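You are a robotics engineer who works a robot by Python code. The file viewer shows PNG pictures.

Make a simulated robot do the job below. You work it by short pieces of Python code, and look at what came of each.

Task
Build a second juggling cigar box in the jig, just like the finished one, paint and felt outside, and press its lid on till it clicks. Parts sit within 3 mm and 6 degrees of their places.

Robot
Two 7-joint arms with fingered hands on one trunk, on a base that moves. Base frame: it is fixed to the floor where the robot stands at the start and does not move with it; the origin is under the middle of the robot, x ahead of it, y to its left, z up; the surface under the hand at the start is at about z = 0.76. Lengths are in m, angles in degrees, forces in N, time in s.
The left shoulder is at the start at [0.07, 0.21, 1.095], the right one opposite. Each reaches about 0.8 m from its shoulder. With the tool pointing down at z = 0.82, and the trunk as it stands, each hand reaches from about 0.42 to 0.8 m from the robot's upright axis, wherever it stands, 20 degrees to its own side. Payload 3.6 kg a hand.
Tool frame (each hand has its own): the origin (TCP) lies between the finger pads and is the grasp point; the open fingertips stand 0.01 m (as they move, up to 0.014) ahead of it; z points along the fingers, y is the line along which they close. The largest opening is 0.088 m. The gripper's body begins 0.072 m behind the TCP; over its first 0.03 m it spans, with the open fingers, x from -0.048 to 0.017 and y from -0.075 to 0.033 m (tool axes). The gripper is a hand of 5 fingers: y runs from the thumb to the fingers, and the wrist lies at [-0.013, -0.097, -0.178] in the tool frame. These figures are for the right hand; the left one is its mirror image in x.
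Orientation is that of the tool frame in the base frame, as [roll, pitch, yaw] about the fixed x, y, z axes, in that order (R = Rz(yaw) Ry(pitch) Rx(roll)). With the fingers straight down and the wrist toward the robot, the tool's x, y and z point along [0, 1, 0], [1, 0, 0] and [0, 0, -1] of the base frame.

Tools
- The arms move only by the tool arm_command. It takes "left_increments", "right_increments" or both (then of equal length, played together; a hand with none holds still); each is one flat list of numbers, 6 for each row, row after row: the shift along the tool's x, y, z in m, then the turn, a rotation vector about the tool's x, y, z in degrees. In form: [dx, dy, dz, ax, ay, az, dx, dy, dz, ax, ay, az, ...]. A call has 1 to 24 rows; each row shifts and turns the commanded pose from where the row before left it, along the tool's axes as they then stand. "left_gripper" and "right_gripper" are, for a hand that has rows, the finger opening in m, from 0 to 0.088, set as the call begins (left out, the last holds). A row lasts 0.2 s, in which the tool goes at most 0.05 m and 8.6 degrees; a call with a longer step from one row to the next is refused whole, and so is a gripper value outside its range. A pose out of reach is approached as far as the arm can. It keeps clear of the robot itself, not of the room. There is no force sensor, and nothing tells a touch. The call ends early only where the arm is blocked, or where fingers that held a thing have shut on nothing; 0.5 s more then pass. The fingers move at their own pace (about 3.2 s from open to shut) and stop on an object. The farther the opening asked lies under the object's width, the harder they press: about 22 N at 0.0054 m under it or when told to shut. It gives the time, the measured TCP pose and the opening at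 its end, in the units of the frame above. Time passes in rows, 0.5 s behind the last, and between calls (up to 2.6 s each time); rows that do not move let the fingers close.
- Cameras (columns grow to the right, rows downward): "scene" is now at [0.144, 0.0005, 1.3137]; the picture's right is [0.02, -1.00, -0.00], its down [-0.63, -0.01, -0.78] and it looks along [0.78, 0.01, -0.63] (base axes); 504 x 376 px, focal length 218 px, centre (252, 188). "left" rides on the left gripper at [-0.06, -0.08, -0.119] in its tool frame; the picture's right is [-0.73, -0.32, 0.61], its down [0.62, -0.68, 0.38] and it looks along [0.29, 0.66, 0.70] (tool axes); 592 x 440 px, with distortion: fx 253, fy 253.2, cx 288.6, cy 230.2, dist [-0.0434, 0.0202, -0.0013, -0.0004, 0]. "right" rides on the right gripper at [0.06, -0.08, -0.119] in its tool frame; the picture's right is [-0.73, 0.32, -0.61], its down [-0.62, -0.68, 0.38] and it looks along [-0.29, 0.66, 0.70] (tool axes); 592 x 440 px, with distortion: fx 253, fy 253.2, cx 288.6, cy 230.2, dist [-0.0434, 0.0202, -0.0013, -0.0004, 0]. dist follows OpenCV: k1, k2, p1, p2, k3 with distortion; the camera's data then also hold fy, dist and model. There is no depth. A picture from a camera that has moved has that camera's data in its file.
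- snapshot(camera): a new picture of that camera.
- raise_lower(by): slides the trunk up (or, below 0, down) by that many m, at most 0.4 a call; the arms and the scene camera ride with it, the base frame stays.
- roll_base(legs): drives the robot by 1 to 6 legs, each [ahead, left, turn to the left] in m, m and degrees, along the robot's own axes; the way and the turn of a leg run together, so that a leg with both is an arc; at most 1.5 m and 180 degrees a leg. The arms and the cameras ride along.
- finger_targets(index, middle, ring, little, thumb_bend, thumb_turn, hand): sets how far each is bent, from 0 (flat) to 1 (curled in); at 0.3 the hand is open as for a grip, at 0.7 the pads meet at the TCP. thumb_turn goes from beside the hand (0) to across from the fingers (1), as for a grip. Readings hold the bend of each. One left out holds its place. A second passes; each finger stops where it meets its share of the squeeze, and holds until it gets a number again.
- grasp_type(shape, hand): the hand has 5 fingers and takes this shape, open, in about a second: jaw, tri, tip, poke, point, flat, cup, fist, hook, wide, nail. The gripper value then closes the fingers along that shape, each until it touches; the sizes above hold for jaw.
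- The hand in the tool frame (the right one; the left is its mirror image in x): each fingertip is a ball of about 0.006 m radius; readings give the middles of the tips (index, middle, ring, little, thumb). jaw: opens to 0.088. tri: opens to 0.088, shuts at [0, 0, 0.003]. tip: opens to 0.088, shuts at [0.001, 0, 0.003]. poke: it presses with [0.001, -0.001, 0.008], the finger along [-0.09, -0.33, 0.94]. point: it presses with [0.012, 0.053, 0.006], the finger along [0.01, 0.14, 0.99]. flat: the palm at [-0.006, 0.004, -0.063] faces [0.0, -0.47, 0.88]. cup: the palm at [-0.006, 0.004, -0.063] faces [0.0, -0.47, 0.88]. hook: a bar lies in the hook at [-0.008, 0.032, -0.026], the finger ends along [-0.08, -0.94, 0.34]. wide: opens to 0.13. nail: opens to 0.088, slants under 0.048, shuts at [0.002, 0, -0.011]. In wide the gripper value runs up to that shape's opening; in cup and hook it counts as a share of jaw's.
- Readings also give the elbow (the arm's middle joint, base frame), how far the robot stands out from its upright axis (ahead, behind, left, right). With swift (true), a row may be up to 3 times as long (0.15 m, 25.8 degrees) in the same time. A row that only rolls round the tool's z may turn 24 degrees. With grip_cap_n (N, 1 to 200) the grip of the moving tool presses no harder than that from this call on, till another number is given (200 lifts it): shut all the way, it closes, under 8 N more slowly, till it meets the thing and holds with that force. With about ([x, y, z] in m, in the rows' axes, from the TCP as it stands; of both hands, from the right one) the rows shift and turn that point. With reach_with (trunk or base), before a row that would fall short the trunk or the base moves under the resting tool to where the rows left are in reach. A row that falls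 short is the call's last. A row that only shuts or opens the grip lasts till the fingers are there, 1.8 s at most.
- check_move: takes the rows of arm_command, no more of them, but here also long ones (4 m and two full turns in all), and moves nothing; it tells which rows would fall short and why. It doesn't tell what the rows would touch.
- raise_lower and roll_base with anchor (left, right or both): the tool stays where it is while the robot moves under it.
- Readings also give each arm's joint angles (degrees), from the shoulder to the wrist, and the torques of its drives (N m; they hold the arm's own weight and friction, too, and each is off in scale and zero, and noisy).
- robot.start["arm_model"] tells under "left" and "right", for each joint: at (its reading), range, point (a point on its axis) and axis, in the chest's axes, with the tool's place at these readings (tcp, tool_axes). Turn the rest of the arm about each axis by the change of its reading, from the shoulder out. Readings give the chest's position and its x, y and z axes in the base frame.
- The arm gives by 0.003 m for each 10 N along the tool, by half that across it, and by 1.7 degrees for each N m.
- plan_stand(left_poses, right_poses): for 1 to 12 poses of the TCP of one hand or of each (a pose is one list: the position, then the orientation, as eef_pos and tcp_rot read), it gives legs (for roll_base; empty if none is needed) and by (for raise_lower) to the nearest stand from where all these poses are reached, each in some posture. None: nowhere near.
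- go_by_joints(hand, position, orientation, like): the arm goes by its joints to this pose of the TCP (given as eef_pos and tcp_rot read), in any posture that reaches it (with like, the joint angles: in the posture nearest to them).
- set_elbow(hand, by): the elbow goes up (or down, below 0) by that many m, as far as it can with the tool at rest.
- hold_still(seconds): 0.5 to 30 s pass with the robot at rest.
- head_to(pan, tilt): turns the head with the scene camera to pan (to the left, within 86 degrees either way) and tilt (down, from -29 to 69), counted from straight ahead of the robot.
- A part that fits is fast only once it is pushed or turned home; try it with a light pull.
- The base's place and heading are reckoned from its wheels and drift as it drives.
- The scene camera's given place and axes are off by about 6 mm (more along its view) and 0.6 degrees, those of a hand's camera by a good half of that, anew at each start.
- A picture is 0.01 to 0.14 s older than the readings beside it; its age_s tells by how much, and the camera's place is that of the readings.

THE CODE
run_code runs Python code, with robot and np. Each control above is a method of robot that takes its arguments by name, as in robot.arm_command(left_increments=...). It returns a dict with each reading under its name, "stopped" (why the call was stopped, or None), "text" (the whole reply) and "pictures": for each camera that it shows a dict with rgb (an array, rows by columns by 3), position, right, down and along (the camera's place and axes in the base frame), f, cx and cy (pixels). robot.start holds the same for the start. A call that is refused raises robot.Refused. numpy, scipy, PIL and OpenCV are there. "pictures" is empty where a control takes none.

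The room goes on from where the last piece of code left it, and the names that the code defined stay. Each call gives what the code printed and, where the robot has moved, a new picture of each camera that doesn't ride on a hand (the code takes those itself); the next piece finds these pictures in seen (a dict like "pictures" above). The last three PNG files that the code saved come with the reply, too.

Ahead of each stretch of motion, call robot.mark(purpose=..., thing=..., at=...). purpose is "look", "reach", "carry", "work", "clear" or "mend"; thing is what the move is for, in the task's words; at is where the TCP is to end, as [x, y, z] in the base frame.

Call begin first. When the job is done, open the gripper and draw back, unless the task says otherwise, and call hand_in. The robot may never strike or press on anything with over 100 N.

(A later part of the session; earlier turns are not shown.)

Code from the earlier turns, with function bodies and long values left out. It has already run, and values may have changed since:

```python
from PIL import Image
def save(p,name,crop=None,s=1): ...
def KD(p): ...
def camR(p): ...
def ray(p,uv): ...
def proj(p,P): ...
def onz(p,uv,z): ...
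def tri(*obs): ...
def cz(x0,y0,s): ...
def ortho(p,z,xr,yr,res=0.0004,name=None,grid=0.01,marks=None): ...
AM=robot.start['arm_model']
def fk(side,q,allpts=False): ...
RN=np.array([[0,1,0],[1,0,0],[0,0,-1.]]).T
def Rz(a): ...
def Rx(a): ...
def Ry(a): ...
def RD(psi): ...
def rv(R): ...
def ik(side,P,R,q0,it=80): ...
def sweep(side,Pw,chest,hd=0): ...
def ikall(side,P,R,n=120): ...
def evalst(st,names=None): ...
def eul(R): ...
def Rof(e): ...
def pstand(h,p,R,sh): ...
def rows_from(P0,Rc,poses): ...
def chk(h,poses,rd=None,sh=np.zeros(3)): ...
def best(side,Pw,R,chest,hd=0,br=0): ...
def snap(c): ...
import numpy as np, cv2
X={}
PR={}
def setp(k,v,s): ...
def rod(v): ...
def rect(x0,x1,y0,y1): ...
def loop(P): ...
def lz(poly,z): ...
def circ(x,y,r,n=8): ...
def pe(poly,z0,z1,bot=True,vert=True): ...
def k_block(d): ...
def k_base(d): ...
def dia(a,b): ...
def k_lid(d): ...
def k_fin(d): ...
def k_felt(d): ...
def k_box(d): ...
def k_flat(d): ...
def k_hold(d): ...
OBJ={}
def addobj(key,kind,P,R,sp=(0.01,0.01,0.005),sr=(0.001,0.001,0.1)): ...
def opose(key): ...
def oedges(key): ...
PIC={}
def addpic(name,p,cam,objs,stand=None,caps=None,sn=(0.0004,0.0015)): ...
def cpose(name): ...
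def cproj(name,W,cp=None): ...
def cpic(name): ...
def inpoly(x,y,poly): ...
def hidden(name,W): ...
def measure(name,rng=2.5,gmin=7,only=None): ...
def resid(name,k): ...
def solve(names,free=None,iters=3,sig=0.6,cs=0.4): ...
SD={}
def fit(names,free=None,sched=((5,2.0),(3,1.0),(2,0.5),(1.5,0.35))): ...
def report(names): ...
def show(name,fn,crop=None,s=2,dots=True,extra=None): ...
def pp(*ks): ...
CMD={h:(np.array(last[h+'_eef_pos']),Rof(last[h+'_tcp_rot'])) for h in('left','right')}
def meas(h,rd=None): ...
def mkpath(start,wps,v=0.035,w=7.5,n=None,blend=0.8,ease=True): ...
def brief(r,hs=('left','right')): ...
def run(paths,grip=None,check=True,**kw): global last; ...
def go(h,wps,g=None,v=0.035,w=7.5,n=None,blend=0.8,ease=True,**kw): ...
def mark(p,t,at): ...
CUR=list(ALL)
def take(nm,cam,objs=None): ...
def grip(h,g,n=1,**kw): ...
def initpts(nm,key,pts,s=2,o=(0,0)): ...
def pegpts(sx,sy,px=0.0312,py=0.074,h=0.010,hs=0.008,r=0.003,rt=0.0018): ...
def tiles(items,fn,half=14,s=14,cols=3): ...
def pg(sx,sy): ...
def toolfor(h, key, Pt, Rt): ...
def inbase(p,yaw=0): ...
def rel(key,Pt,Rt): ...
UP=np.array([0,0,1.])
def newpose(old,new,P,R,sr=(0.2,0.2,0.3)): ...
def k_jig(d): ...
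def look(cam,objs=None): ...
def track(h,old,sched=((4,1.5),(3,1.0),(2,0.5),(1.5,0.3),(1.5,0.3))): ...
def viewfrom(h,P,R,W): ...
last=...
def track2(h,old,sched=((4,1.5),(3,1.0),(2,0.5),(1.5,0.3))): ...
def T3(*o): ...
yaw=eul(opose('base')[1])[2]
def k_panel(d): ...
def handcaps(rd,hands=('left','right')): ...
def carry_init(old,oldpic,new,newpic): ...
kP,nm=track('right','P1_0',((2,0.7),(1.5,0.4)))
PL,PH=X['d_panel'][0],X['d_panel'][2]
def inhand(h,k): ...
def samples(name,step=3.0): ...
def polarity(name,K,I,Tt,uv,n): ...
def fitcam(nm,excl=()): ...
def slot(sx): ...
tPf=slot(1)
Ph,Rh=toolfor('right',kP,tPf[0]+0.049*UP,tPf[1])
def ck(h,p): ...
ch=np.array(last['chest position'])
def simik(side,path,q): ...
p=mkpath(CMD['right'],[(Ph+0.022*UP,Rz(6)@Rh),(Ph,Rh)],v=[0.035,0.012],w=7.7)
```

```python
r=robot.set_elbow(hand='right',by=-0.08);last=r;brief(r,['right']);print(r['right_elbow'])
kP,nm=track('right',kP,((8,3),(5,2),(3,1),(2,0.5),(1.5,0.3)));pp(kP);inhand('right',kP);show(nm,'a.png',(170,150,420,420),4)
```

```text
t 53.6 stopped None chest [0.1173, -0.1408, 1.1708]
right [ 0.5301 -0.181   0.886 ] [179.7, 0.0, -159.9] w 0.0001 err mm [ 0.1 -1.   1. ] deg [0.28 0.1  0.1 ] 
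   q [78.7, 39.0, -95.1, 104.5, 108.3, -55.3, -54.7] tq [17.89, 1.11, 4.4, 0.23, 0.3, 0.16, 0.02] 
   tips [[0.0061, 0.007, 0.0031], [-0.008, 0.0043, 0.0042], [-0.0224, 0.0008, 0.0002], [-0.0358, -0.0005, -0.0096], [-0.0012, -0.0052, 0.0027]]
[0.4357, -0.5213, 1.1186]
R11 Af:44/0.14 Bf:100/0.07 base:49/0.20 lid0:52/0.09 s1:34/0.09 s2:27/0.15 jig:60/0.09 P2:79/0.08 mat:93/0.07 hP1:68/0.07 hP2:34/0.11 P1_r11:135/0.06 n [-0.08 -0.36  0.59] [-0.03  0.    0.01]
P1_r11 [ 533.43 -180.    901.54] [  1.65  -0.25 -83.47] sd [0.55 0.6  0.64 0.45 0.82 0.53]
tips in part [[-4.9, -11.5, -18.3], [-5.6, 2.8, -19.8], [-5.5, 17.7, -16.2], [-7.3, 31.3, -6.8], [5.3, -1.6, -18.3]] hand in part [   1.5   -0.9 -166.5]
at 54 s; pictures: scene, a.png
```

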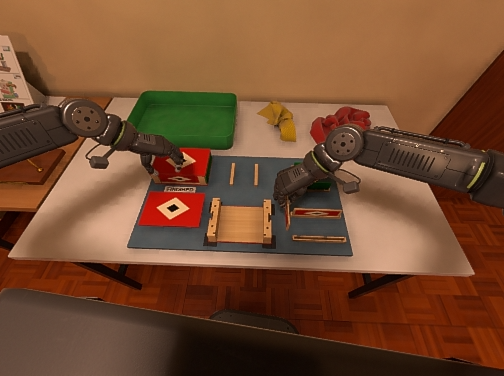

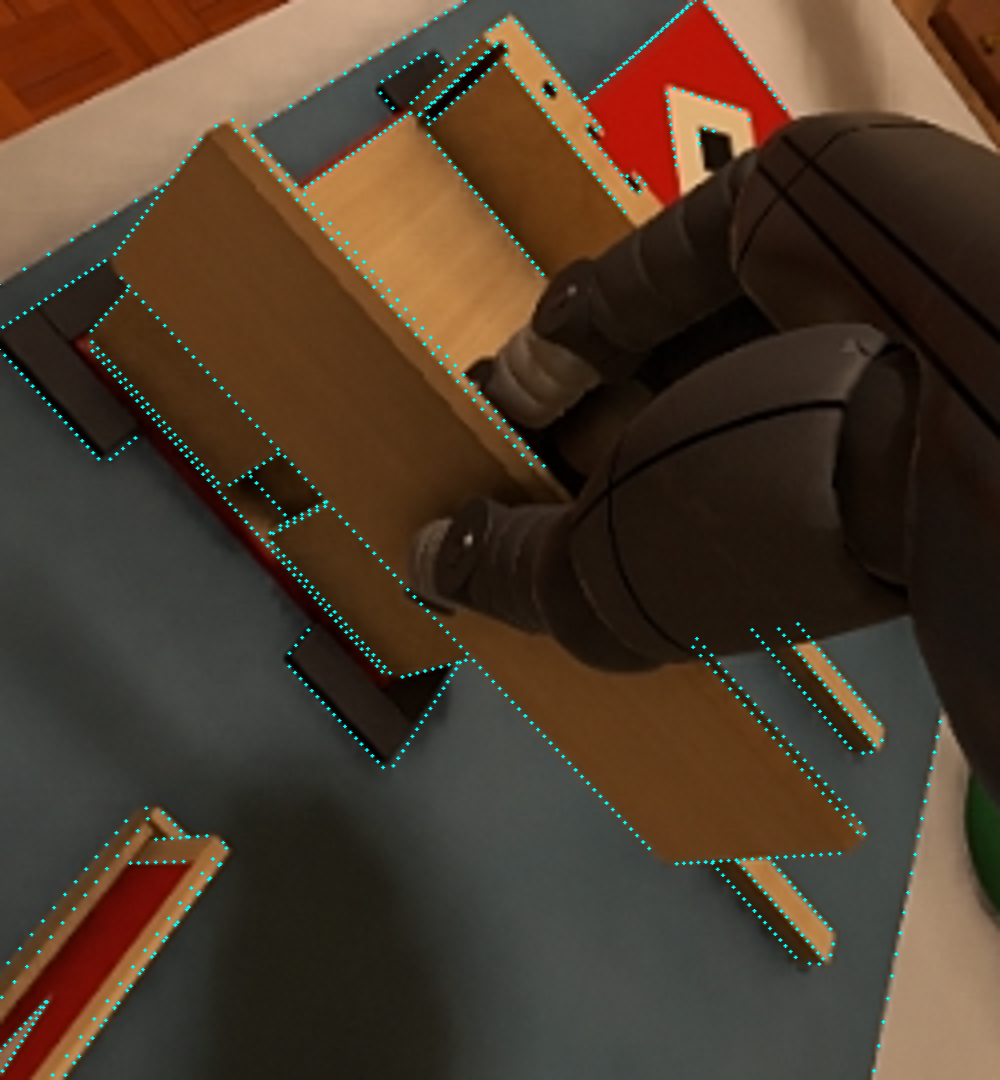

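```python
Ph,Rh=toolfor('right',kP,tPf[0]+0.050*UP,tPf[1])
mark('carry','far side panel',Ph-0.05*UP)
go('right',[(Ph+0.022*UP,Rz(6)@Rh),(Ph,Rh)],v=[0.035,0.012],w=7.7,grip_cap_n=10)
kP,nm,n2=track2('right',kP,((8,3),(5,2),(3,1),(2,0.5),(1.5,0.3)));rel(kP,*tPf);inhand('right',kP);show(nm,'a.png',(170,150,420,420),4);show(n2,'b.png',(300,20,520,240),5)
```

```text
t 57.2 stopped None chest [0.1157, -0.1406, 1.1699]
right [ 0.5571 -0.0551  0.8505] [179.4, -1.6, 110.2] w 0.0001 err mm [-0.8 -0.5  0.3] deg [0.04 0.05 0.17] 
   q [74.1, 13.5, -100.7, 107.1, 32.8, -73.7, 85.8] tq [18.83, -1.16, 4.02, 0.96, -0.33, 0.05, 0.02] 
   tips [[0.0068, 0.0061, 0.0033], [-0.0091, 0.004, 0.0035], [-0.0227, -0.001, 0.0004], [-0.0358, -0.0005, -0.0096], [-0.001, -0.0068, 0.0027]]
R12 Af:103/0.09 Bf:265/0.10 base:81/0.06 lid0:316/0.11 fin:97/0.05 s1:36/0.09 label:87/0.05 jig:36/0.48 F1:76/0.66 mat:25/0.42 hF1:41/0.28 P1_r12:155/0.08 n [-0.29  0.05  0.32] [-0.03  0.09 -0.02]
L16 Af:113/0.10 Bf:192/0.09 base:76/0.09 lid0:304/0.08 fin:37/0.05 s1:31/0.10 s2:47/0.06 label:73/0.07 jig:62/0.39 P2:57/0.25 F2:38/0.28 mat:122/0.18 hP1:48/0.25 hP2:31/0.68 hF1:5/0.22 hF2:18/0.04 P1_r12:63/0.14 n [ 0.19 -0.05  0.04] [-0.02 -0.   -0.04]
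P1_r12 off target mm [-0.91  0.28 49.63] deg [ 0.9  -2.88  0.58] sd [0.21 0.15 0.24 0.24 0.16 0.15]
tips in part [[-4.0, -11.0, -19.2], [-5.5, 5.0, -19.7], [-3.8, 19.4, -16.7], [-7.7, 32.2, -7.1], [6.8, -0.5, -18.3]] hand in part [   1.4    2.4 -167. ]
at 57 s; pictures: scene, a.png, b.png
```

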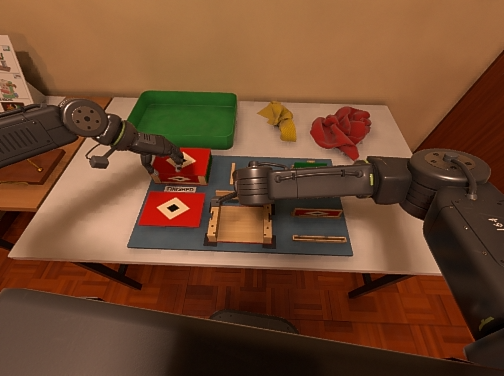

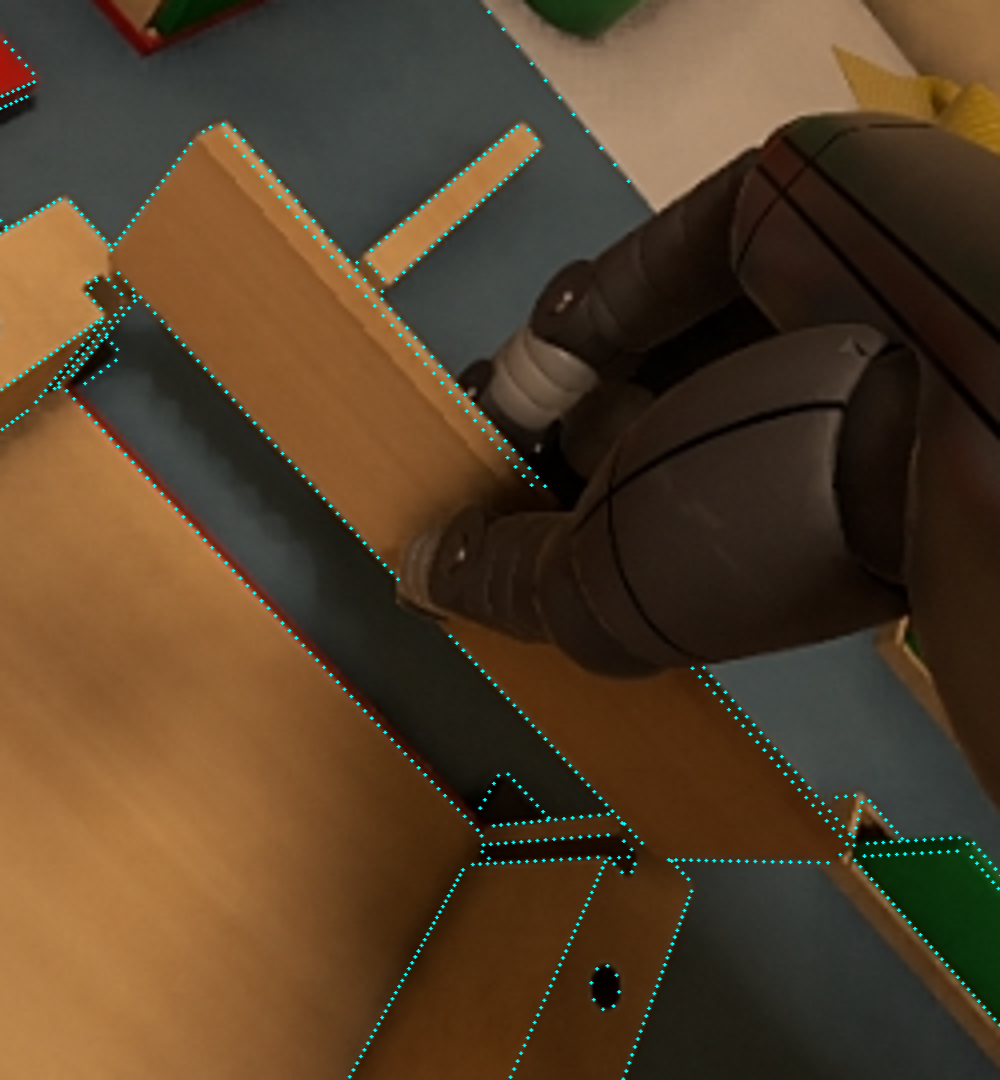

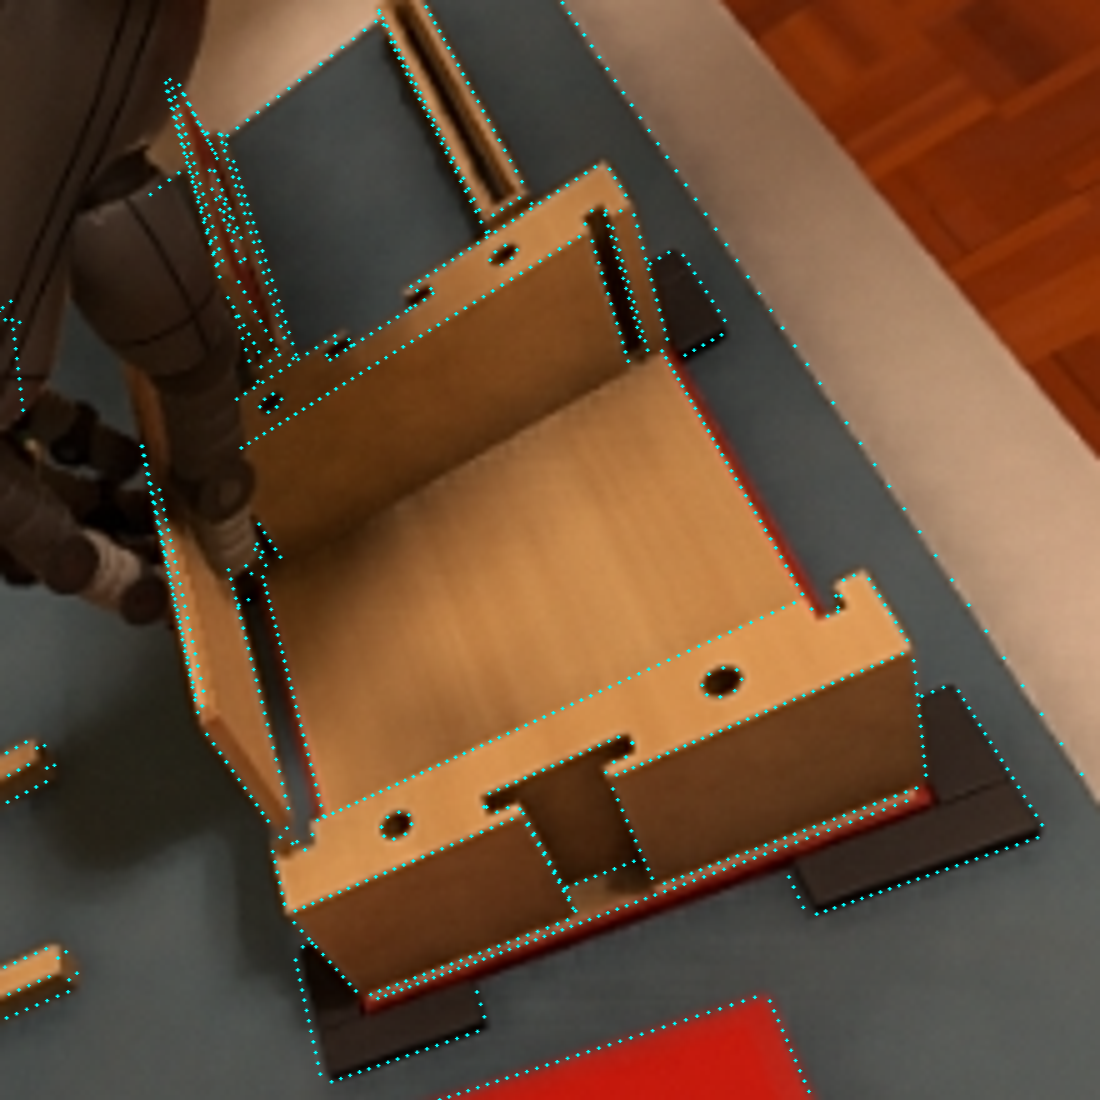

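```python
def corners(key,tgt,pts):
    Po,Ro=opose(key);Rb=opose('base')[1]
    for p in pts: print('  pt',np.round(Rb.T@tgt[1]@p*1e3),'off',np.round(Rb.T@(Po+Ro@p-tgt[0]-tgt[1]@p)*1e3,2))
PC=[np.array([0,s*PL/2,-PH]) for s in(1,-1)]
go('right',[toolfor('right',kP,tPf[0]+0.0448*UP,tPf[1])],n=3)
kP,nm,n2=track2('right',kP);rel(kP,*tPf);corners(kP,tPf,PC);inhand('right',kP);show(nm,'a.png',(170,150,420,420),3)
```

```text
t 58.2 stopped None chest [0.116, -0.1408, 1.1691]
right [ 0.5578 -0.0548  0.8454] [-177.5, -1.3, 109.5] w 0.0001 err mm [-0.3  0.3  0.1] deg [-0.07  0.1   0.13] 
   q [77.3, 11.9, -103.3, 104.9, 38.2, -71.8, 86.8] tq [19.36, -1.21, 4.32, 0.58, -0.32, -0.01, 0.03] 
   tips [[0.0068, 0.0061, 0.0033], [-0.0091, 0.004, 0.0035], [-0.0227, -0.001, 0.0004], [-0.0358, -0.0005, -0.0096], [-0.001, -0.0068, 0.0027]]
R13 Af:136/0.09 Bf:272/0.11 base:86/0.05 lid0:316/0.12 fin:89/0.04 s1:59/0.10 label:91/0.04 jig:47/0.56 F1:76/0.60 mat:22/0.48 hP2:5/0.23 hF1:43/0.26 P1_r13:163/0.09 n [ 0.89 -1.61  0.73] [ 0.03  0.22 -0.07]
L17 Af:109/0.09 Bf:192/0.08 base:76/0.10 lid0:304/0.08 fin:36/0.06 s1:31/0.11 s2:47/0.08 label:73/0.06 jig:62/0.39 P2:64/0.27 F2:36/0.28 mat:122/0.17 hP1:48/0.24 hP2:33/0.49 hF1:5/0.16 hF2:18/0.05 P1_r13:63/0.17 n [ 0.14 -0.02  0.08] [-0.01 -0.   -0.03]
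P1_r13 off target mm [-0.18  0.89 44.6 ] deg [0.02 0.05 0.13] sd [0.18 0.15 0.24 0.24 0.15 0.13]
  pt [  0. -69. -43.] off [-0.07  0.91 44.57]
  pt [ -0.  69. -43.] off [-0.38  0.91 44.63]
tips in part [[-4.8, -10.8, -19.2], [-6.3, 5.2, -19.7], [-4.5, 19.6, -16.7], [-8.4, 32.3, -7.0], [6.0, -0.3, -18.3]] hand in part [   1.3    2.5 -167.1]
at 58 s; pictures: scene, a.png
```

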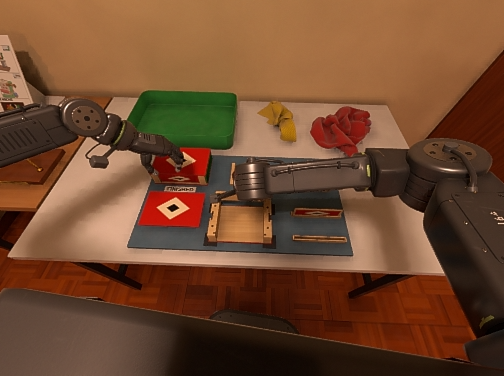

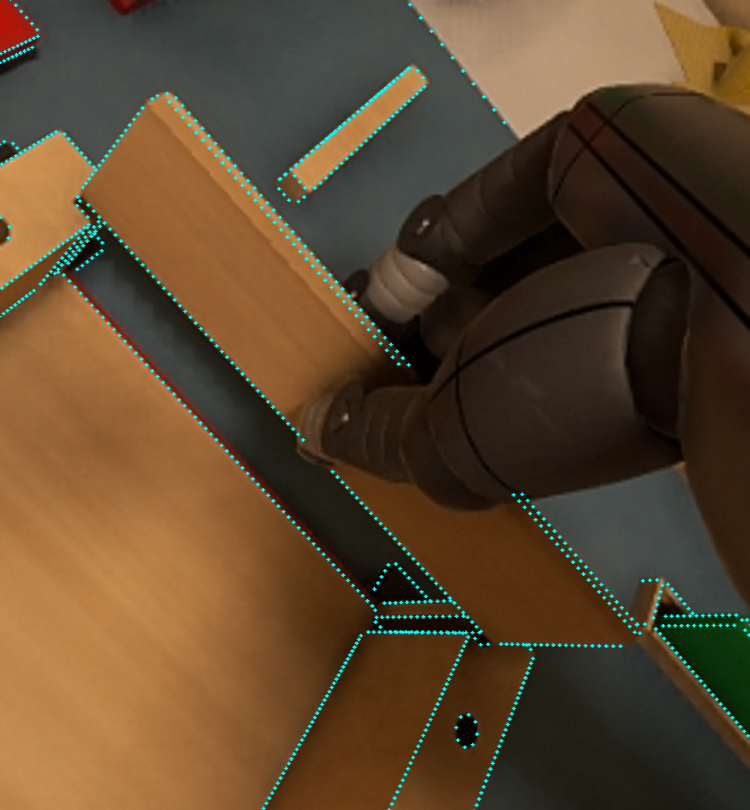

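```python
Pa,Ra=toolfor('right',kP,tPf[0]+0.044*UP,tPf[1])
run({'right':[(Pa-z*UP,Ra) for z in(0,0.001,0.003,0.006,0.009)]})
kP,nm,n2=track2('right',kP);rel(kP,*tPf);corners(kP,tPf,PC);inhand('right',kP);show(nm,'a.png',(170,150,420,420),3)
```

```text
t 59.7 stopped None chest [0.116, -0.1407, 1.1691]
right [ 0.557  -0.0557  0.8363] [-177.4, -1.2, 109.7] w 0.0001 err mm [-1.4  0.3  0.6] deg [-0.18  0.21  0.46] 
   q [76.3, 12.0, -103.9, 104.2, 37.1, -71.1, 86.7] tq [17.82, -0.05, 3.97, 1.1, -0.35, -0.04, 0.07] 
   tips [[0.0068, 0.0061, 0.0033], [-0.0091, 0.004, 0.0035], [-0.0235, -0.001, -0.0009], [-0.0358, -0.0005, -0.0096], [0.0001, -0.0075, 0.0033]]
R14 Af:116/0.28 Bf:267/0.11 base:85/0.13 lid0:316/0.09 fin:77/0.07 s1:60/0.14 label:95/0.06 jig:38/0.32 F1:29/0.35 mat:21/0.56 hP2:4/0.22 hF1:43/0.27 P1_r14:143/0.07 n [-0.7  -0.71  0.09] [-0.11  0.22 -0.11]
L18 Af:101/0.26 Bf:192/0.13 base:74/0.08 lid0:304/0.08 fin:37/0.06 s1:31/0.11 s2:48/0.07 label:73/0.07 jig:62/0.41 P2:50/0.28 F1:6/0.76 F2:37/0.30 mat:123/0.17 hP1:48/0.23 hP2:33/0.52 hF1:3/0.85 hF2:18/0.06 P1_r14:61/0.07 n [0.31 0.03 0.05] [-0.01 -0.02 -0.02]
P1_r14 off target mm [-1.47  0.7  35.26] deg [-2.33 -1.7  -0.7 ] sd [0.24 0.19 0.33 0.34 0.16 0.19]
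  pt [  0. -69. -43.] off [-1.11 -0.98 38.11]
  pt [ -0.  69. -43.] off [ 0.67 -1.1  32.52]
tips in part [[-4.4, -11.0, -18.7], [-6.1, 4.9, -19.9], [-5.1, 20.2, -16.1], [-9.2, 32.5, -8.3], [7.2, -1.3, -18.3]] hand in part [   3.9    3.7 -166. ]
at 60 s; pictures: scene, a.png
```

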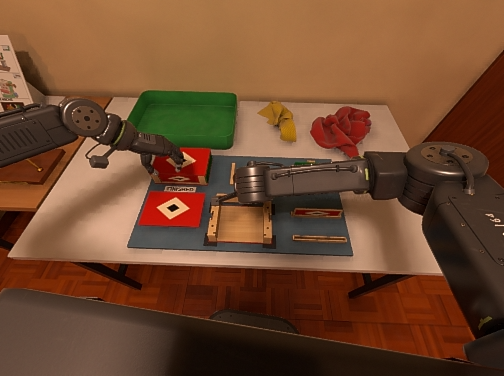

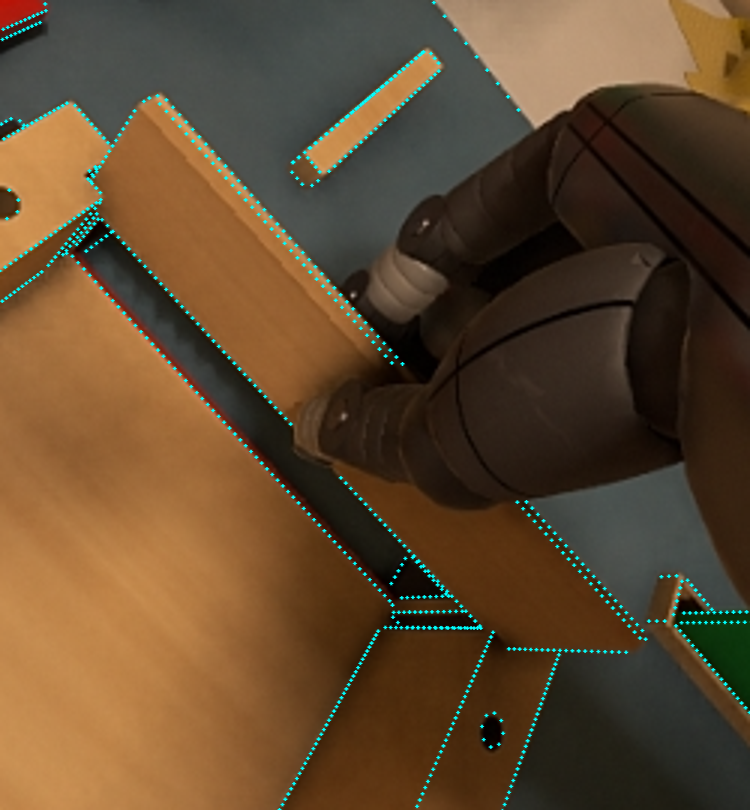

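```python
def probe(names,keys,sr=(0.03,0.03,0.03)):
    tmp=[]
    for k in keys:
        addobj(k+'~',OBJ[k][0],*opose(k),sp=(0.002,)*3,sr=sr);tmp.append(k+'~')
        for n in names: PIC[n]['objs']=[k+'~' if q==k else q for q in PIC[n]['objs']];PIC[n]['obs'].pop(k,None)
    return tmp
tmp=probe([nm,n2],['Af','Bf','base'])
fit([nm,n2],lambda q:q in tmp+[kP,'n_'+nm,'n_'+n2],((2,0.7),(1.5,0.4),(1.2,0.3)));report([nm,n2])
for k in('Af','Bf','base'): rel(k+'~',*opose(k))
rel(kP,*tPf);corners(kP,tPf,PC)
def enh(name,fn,crop,s,g=0.6):
    im=show(name,None,crop,s,False).astype(float)/255;im=im**g;lo,hi=np.percentile(im,[0.5,99.8]);Image.fromarray((np.clip((im-lo)/(hi-lo),0,1)*255).astype(np.uint8)).save(fn)
enh(nm,'a.png',(290,320,400,410),9);enh(n2,'b.png',(310,40,460,230),6,0.8)
```

```text
R14 lid0:317/0.08 fin:77/0.05 s1:42/0.04 label:95/0.05 jig:33/0.43 F1:29/0.32 mat:21/0.29 hP2:5/0.09 hF1:42/0.72 P1_r14:146/0.07 Af~:111/0.05 Bf~:268/0.05 base~:86/0.04 n [-0.2  -0.32  0.23] [-0.08  0.08 -0.05]
L18 lid0:304/0.08 fin:36/0.05 s1:31/0.13 s2:48/0.07 label:73/0.06 jig:54/0.34 P2:42/0.21 F1:3/0.13 F2:34/0.32 mat:123/0.11 hP1:48/0.09 hP2:31/0.54 hF1:3/0.90 hF2:18/0.10 P1_r14:59/0.06 Af~:125/0.08 Bf~:192/0.07 base~:75/0.09 n [ 0.16 -0.01  0.05] [-0.01  0.01 -0.02]
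Af~ off target mm [-0.84 -0.1  -0.04] deg [ 0.28  0.04 -0.3 ] sd [0.19 0.32 0.31 0.27 0.26 0.3 ]
Bf~ off target mm [ 0.09 -0.28 -0.17] deg [-0.1  -0.02 -0.02] sd [0.08 0.06 0.13 0.18 0.11 0.05]
base~ off target mm [-0.25  0.02 -0.32] deg [ 0.07 -0.23 -0.08] sd [0.19 0.42 0.54 0.27 0.91 0.09]
P1_r14 off target mm [-1.42  0.37 35.05] deg [-2.25 -1.59 -0.73] sd [0.25 0.19 0.34 0.34 0.16 0.19]
  pt [  0. -69. -43.] off [-1.16 -1.26 37.81]
  pt [ -0.  69. -43.] off [ 0.66 -1.37 32.38]
at 60 s; pictures: a.png, b.png
```

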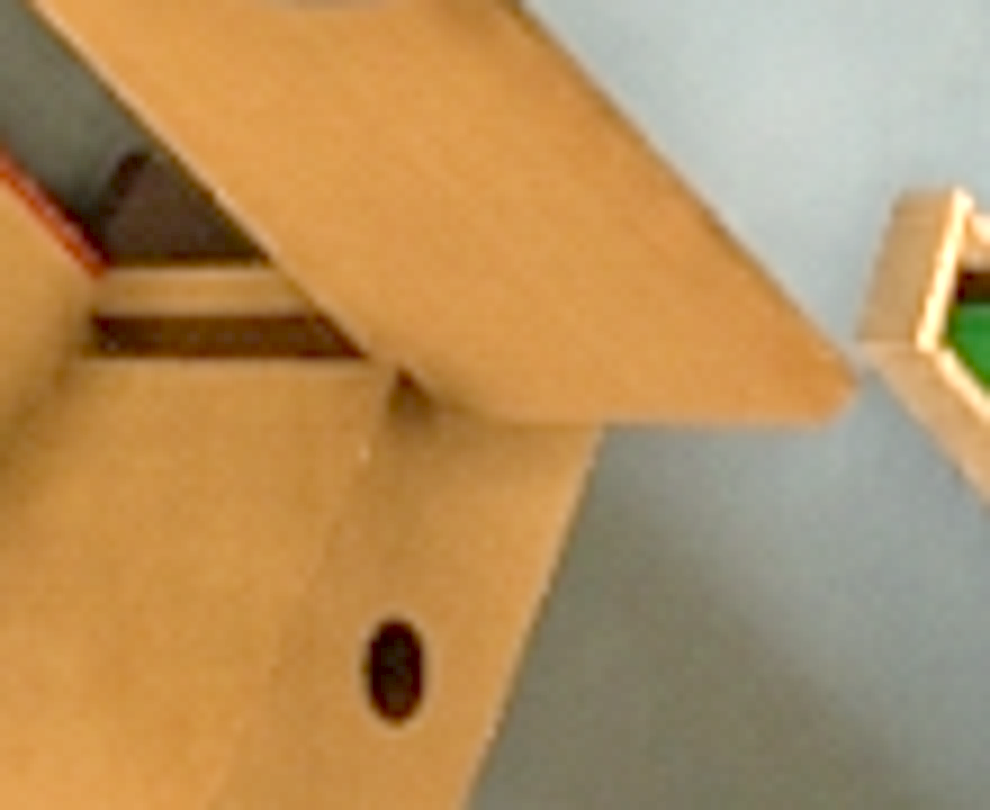

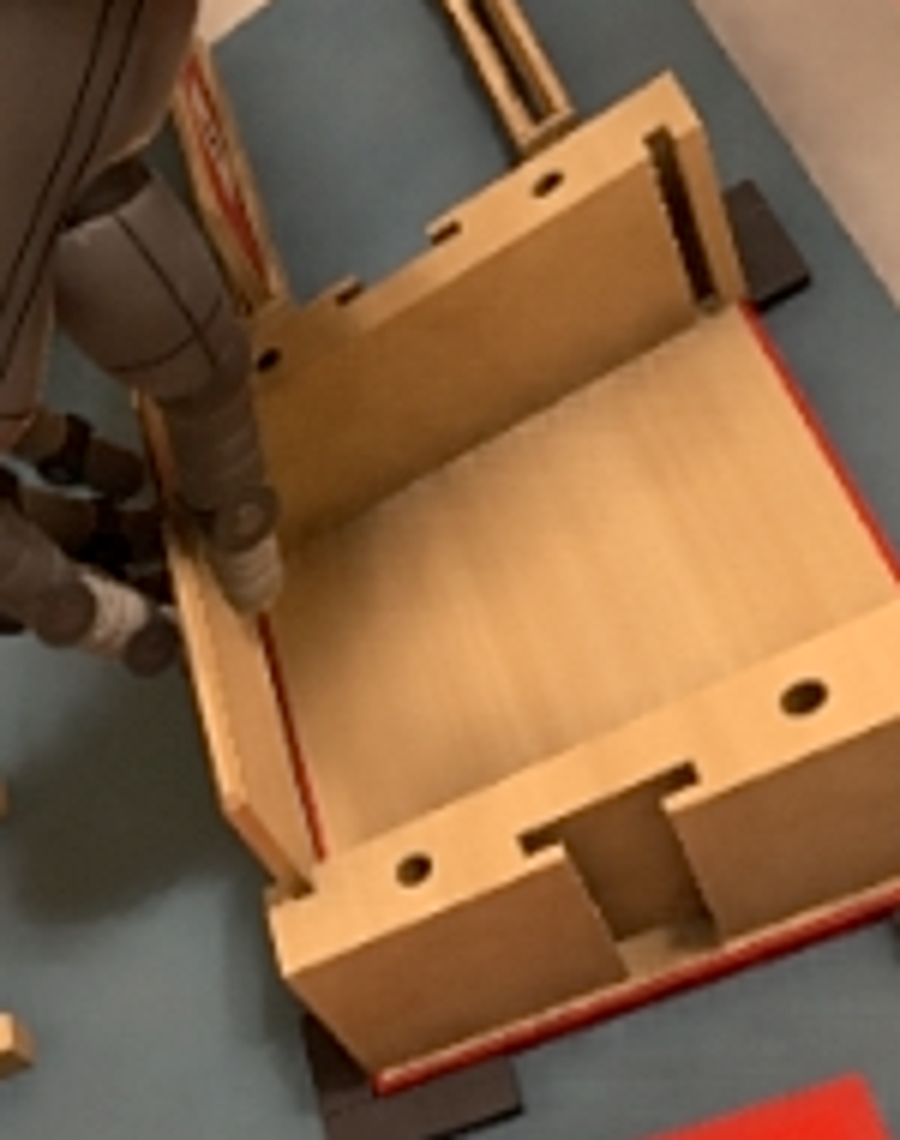

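```python
def partial(h,tool,fp=1.0,fr=0.7):
    Pc,Rc=CMD[h];return Pc+(tool[0]-Pc)*fp,rod(rv(tool[1]@Rc.T)*fr)@Rc
for k in('Af','Bf','base'): CUR[CUR.index(k)]=k+'~'
Rb=opose('base')[1]
tP2=(tPf[0]+Rb@np.array([-0.0003,-0.0003,0]),tPf[1]@Rz(-0.2))
Pa,Ra=partial('right',toolfor('right',kP,tP2[0]+0.034*UP,tP2[1]),1.0,0.8)
run({'right':[(Pa-z*UP,Ra) for z in(0,0.001,0.004,0.008,0.012)]})
kP,nm,n2=track2('right',kP);rel(kP,*tP2);corners(kP,tP2,PC);inhand('right',kP);show(nm,'a.png',(170,150,420,420),3)
```

```text
t 61.2 stopped None chest [0.1159, -0.1408, 1.1691]
right [ 0.5578 -0.0572  0.823 ] [-176.8, -3.3, 109.6] w 0.0001 err mm [-1.3 -1.2  0.3] deg [-0.05  0.01 -0.03] 
   q [74.3, 13.0, -103.8, 103.0, 36.2, -68.1, 86.4] tq [17.99, -0.17, 4.01, 0.67, -0.39, 0.11, 0.06] 
   tips [[0.0068, 0.0061, 0.0033], [-0.0091, 0.004, 0.0035], [-0.0235, -0.001, -0.0009], [-0.0358, -0.0005, -0.0096], [0.0001, -0.0075, 0.0033]]
R15 Af~:87/0.10 Bf~:274/0.11 base~:77/0.08 lid0:318/0.09 fin:60/0.04 s1:42/0.05 label:52/0.03 jig:25/0.14 mat:17/0.45 hF1:37/0.70 P1_r15:136/0.07 n [-0.22 -0.33  0.36] [-0.01  0.09  0.05]
L19 Af~:126/0.09 Bf~:192/0.10 base~:62/0.12 lid0:304/0.08 fin:37/0.06 s1:31/0.14 s2:49/0.10 label:73/0.07 jig:61/0.39 P2:31/0.28 F1:21/0.62 F2:38/0.37 mat:126/0.09 hP1:49/0.09 hP2:31/0.63 hF2:18/0.10 P1_r15:50/0.14 n [ 0.24  0.04 -0.04] [ 0.01  0.   -0.01]
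P1_r15 off target mm [-0.16 -0.58 22.53] deg [-0.12 -0.23 -0.85] sd [0.48 0.24 0.69 0.64 0.23 0.39]
  pt [  0. -69. -43.] off [-1.02 -0.66 22.68]
  pt [ -0.  69. -43.] off [ 1.04 -0.67 22.39]
tips in part [[-4.4, -10.4, -19.4], [-6.2, 5.5, -20.4], [-5.2, 20.8, -16.6], [-9.3, 33.0, -8.7], [7.1, -0.6, -19.0]] hand in part [   3.5    3.4 -165.7]
at 61 s; pictures: scene, a.png
```

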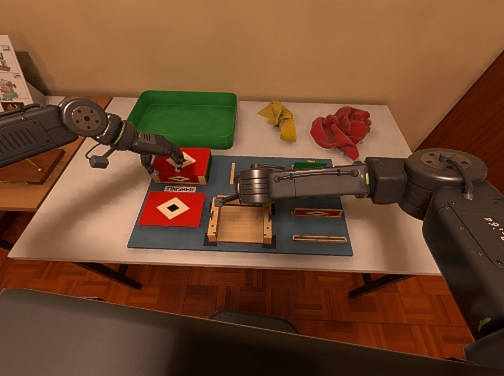

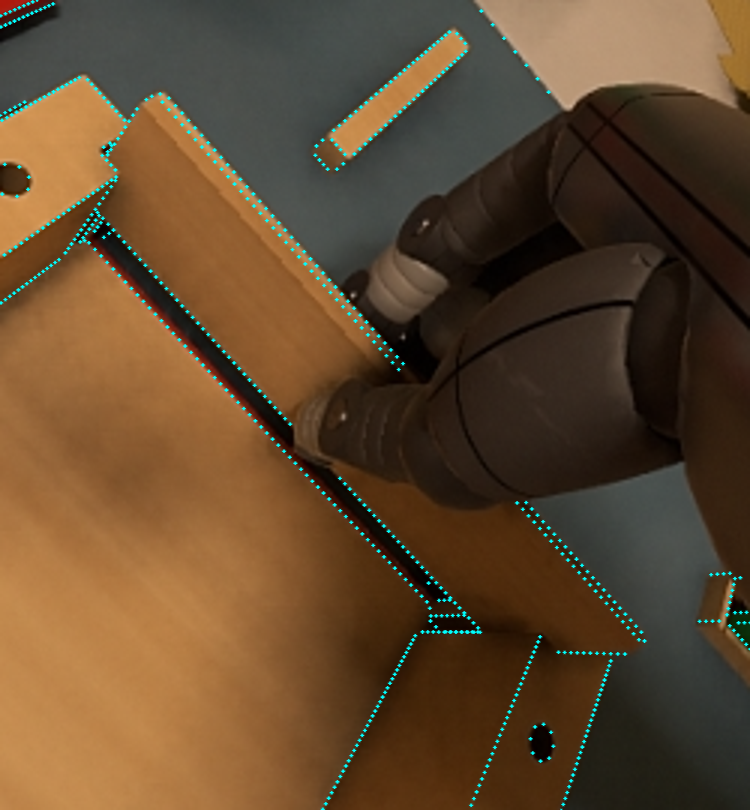

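```python
Pa,Ra=CMD['right'];Ra=Rz(1.0)@Ra;Pa=Pa+Rb@np.array([0,0.0004,0])
mark('work','far side panel',Pa-0.0225*UP)
go('right',[(Pa-0.004*UP,Ra),(Pa-0.0245*UP,Ra)],v=0.005)
kP,nm,n2=track2('right',kP);rel(kP,*tP2);corners(kP,tP2,PC);inhand('right',kP);show(nm,'a.png',(170,150,420,420),3);enh(n2,'b.png',(310,40,520,240),5,0.8)
```

```text
t 63.1 stopped None chest [0.1149, -0.1418, 1.1695]
right [ 0.5579 -0.0559  0.8007] [-176.7, -3.2, 110.7] w 0.0001 err mm [-1.1 -0.3  2.5] deg [-0.18  0.07  0.07] 
   q [71.8, 12.4, -105.0, 100.0, 33.9, -65.5, 85.5] tq [15.93, -0.19, 3.21, 0.84, -0.24, -0.04, 0.06] 
   tips [[0.0045, 0.0056, 0.0033], [-0.0104, 0.0039, 0.0046], [-0.0233, -0.0002, -0.0013], [-0.0358, -0.0005, -0.0096], [-0.0015, -0.0072, 0.0032]]
R16 Af~:81/0.14 Bf~:236/0.07 lid0:261/0.18 fin:22/0.10 s1:45/0.28 label:45/0.06 base~:15/1.39 mat:17/0.42 P1_r16:105/0.06 n [ 0.07 -0.39  0.2 ] [0.07 0.1  0.11]
L20 Af~:122/0.19 Bf~:193/0.10 base~:60/0.17 lid0:303/0.07 fin:36/0.07 s1:31/0.24 s2:51/0.20 label:73/0.07 jig:61/0.42 F1:42/0.44 F2:39/0.45 mat:111/0.23 hP1:41/0.40 hP2:8/0.91 hF1:12/0.38 hF2:18/0.19 P1_r16:41/0.16 P2:4/1.05 n [ 0.06  0.12 -0.16] [ 0.06  0.03 -0.  ]
P1_r16 off target mm [ 0.78 -0.5  -0.71] deg [-0.47  0.06 -0.6 ] sd [0.82 0.55 1.03 1.47 0.81 1.2 ]
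  pt [  0. -69. -43.] off [ 0.01 -0.84 -0.14]
  pt [ -0.  69. -43.] off [ 1.46 -0.85 -1.28]
tips in part [[-3.8, -9.5, -18.5], [-5.9, 5.3, -20.7], [-5.7, 19.1, -15.4], [-9.2, 31.6, -7.9], [7.0, -0.3, -18.1]] hand in part [   3.6    3.1 -164.8]
at 63 s; pictures: scene, a.png, b.png
```

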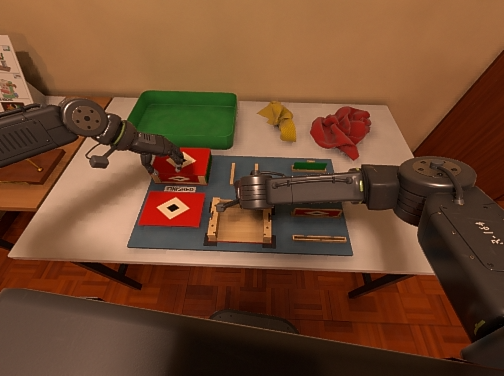

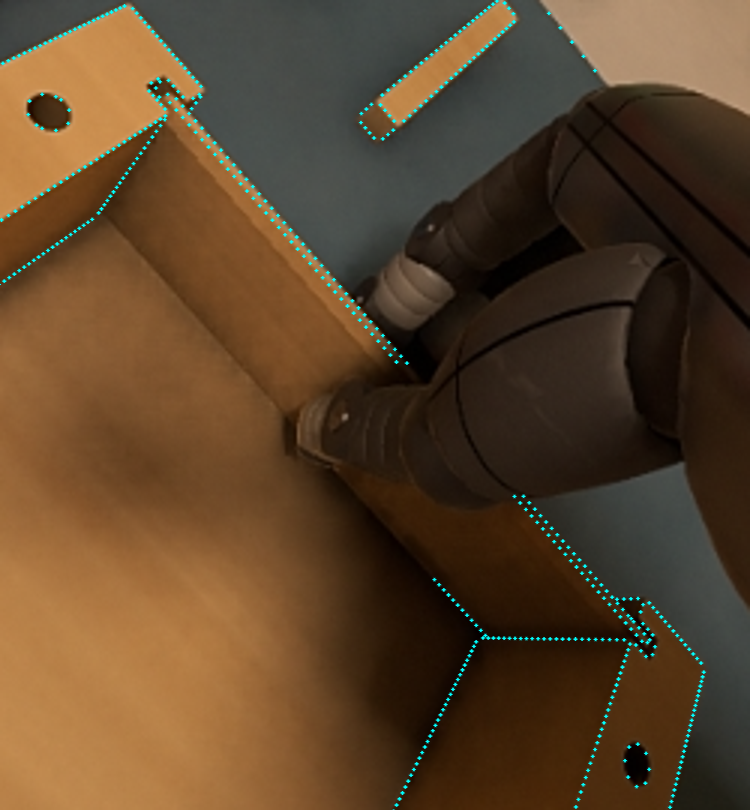

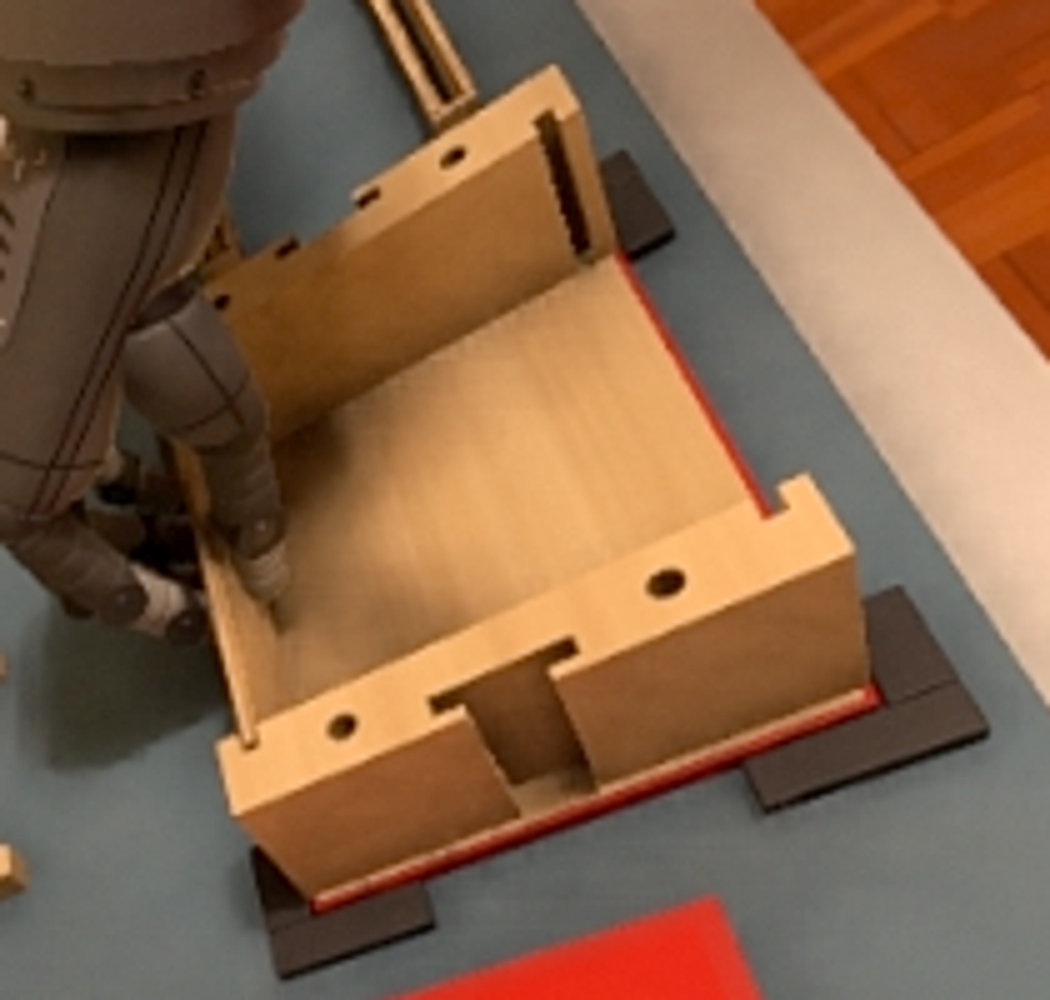

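```python
Pa,Ra=CMD['right'];mark('clear','far side panel',Pa+0.05*UP)
run({'right':[(Pa+0.001*UP,Ra),(Pa+0.002*UP,Ra),(Pa+0.002*UP,Ra)]},{'right':0.034})
newpose(kP,'P1f',*opose(kP),sr=(0.01,0.01,0.02))
P,R=opose('P2');gP=P+R@np.array([0.0005,0.001,-0.015]);RP=RD(yaw+13)
mark('reach','near side panel',gP)
Pa,Ra=CMD['right']
go('right',[(Pa+0.055*UP,Ra),(gP+0.065*UP,RP),(gP+0.045*UP,RP)],v=[0.02,0.04,0.02])
nm,_=look('right');n2,_=look('left')
def refit_box(names,extra=()):
    new=[]
    for k in [q for q in CUR if q.split('~')[0] in('Af','Bf','base','P1f','P2f','F1f','F2f')]:
        k2=k.split('~')[0]+'~'+names[0];P,R=opose(k);addobj(k2,OBJ[k][0],P,Rz(eul(R)[2]),sp=(0.001,0.001,0.0001 if k[:4]=='base' else 0.001),sr=(0.0005,0.0005,0.01) if k[:4]=='base' else (0.005,0.005,0.01));new.append(k2);CUR[CUR.index(k)]=k2
        if k[:4]=='base': X[k2][2]=PR[k2][0][2]=X['base'][2]
        for n in names: PIC[n]['objs']=[k2 if q==k else q for q in PIC[n]['objs']];PIC[n]['obs'].pop(k,None)
    for n in names: fitcam(n,extra)
    fit(names,lambda q:q in new or q in extra or q in['n_'+n for n in names],((2,0.7),(1.5,0.4),(1.2,0.3)));report(names)
    return new
def cur(s): return [q for q in CUR if q.split('~')[0]==s][0]
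def boxrep():
    Pb,Rb=opose(cur('base'));pp(cur('base'))
    for k in CUR:
        if k.split('~')[0] in('Af','Bf','P1f','P2f','F1f','F2f','lidf'):
            P,R=opose(k);print('  ',k,np.round(Rb.T@(P-Pb)*1e3,2),np.round(eul(Rb.T@R),2),'sd',np.round(SD[k]*[1e3,1e3,1e3,57,57,57],2))
refit_box([nm,n2]);boxrep();show(nm,'a.png');show(n2,'b.png',(300,20,520,240),5)
```

```text
t 64.4 stopped None chest [0.1163, -0.1412, 1.1688]
right [ 0.5582 -0.0554  0.7998] [-176.7, -3.3, 110.7] w 0.0279 err mm [-0.8  0.2 -0.4] deg [-0.09  0.11  0.07] 
   q [72.8, 12.1, -105.9, 100.2, 34.4, -65.2, 86.4] tq [19.08, -0.54, 4.11, 1.41, -0.28, 0.0, 0.04] 
   tips [[0.005, 0.0227, 0.0027], [-0.0088, 0.021, 0.0041], [-0.0229, 0.0181, -0.0002], [-0.0358, 0.0215, -0.0101], [-0.0001, -0.0229, 0.0024]]
t 67.4 stopped None chest [0.1149, -0.1428, 1.1693]
right [ 0.5681 -0.2783  0.8414] [-179.9, -0.1, 109.5] w 0.0319 err mm [ 0.9 -0.3  0.9] deg [0.06 0.13 0.18] 
   q [79.8, 53.1, -109.3, 124.0, 31.0, -54.9, 73.9] tq [14.74, 0.55, 3.72, 1.04, -0.32, 0.09, 0.06] 
   tips [[0.005, 0.0227, 0.0027], [-0.0089, 0.0234, 0.0039], [-0.024, 0.023, -0.0006], [-0.0354, 0.0243, -0.0102], [0.0, -0.0233, 0.0026]]
R17 Af~R17:189/0.08 base~R17:57/0.07 s1:64/0.10 s2:61/0.11 jig:30/0.48 P1f~R17:31/0.12 P2:165/0.10 F1:31/0.47 F2:31/0.21 mat:48/0.19 hP1:180/0.48 hP2:97/0.12 hF1:23/0.81 hF2:20/0.64 n [ 0.02 -0.27  1.11] [-0.08  0.02 -0.06]
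L21 Af~R17:164/0.06 Bf~R17:189/0.06 base~R17:59/0.15 lid0:304/0.06 fin:36/0.10 s1:31/0.17 s2:50/0.08 label:73/0.06 jig:61/0.34 P1f~R17:76/0.20 P2:61/0.18 F1:31/0.26 F2:35/0.30 mat:140/0.15 hP1:50/0.23 hP2:29/0.43 hF1:19/0.12 hF2:17/0.08 n [-0.33  0.92  1.33] [-0.04 -0.05  0.06]
base~R17 [507.68 -64.24 774.02] [-0.    0.    6.22] sd [0.17 0.15 0.1  0.03 0.03 0.21]
   Af~R17 [  0.25 -73.42  42.79] [-0.03 -0.04 -0.6 ] sd [0.1  0.13 0.14 0.13 0.1  0.1 ]
   Bf~R17 [ 0.07 73.67 42.84] [  -0.03    0.03 -179.66] sd [0.13 0.32 0.43 0.23 0.23 0.21]
   P1f~R17 [51.24 -0.58 42.32] [  0.05  -0.01 179.89] sd [0.45 0.86 0.63 0.27 0.28 0.36]
at 67 s; pictures: scene, a.png, b.png
```

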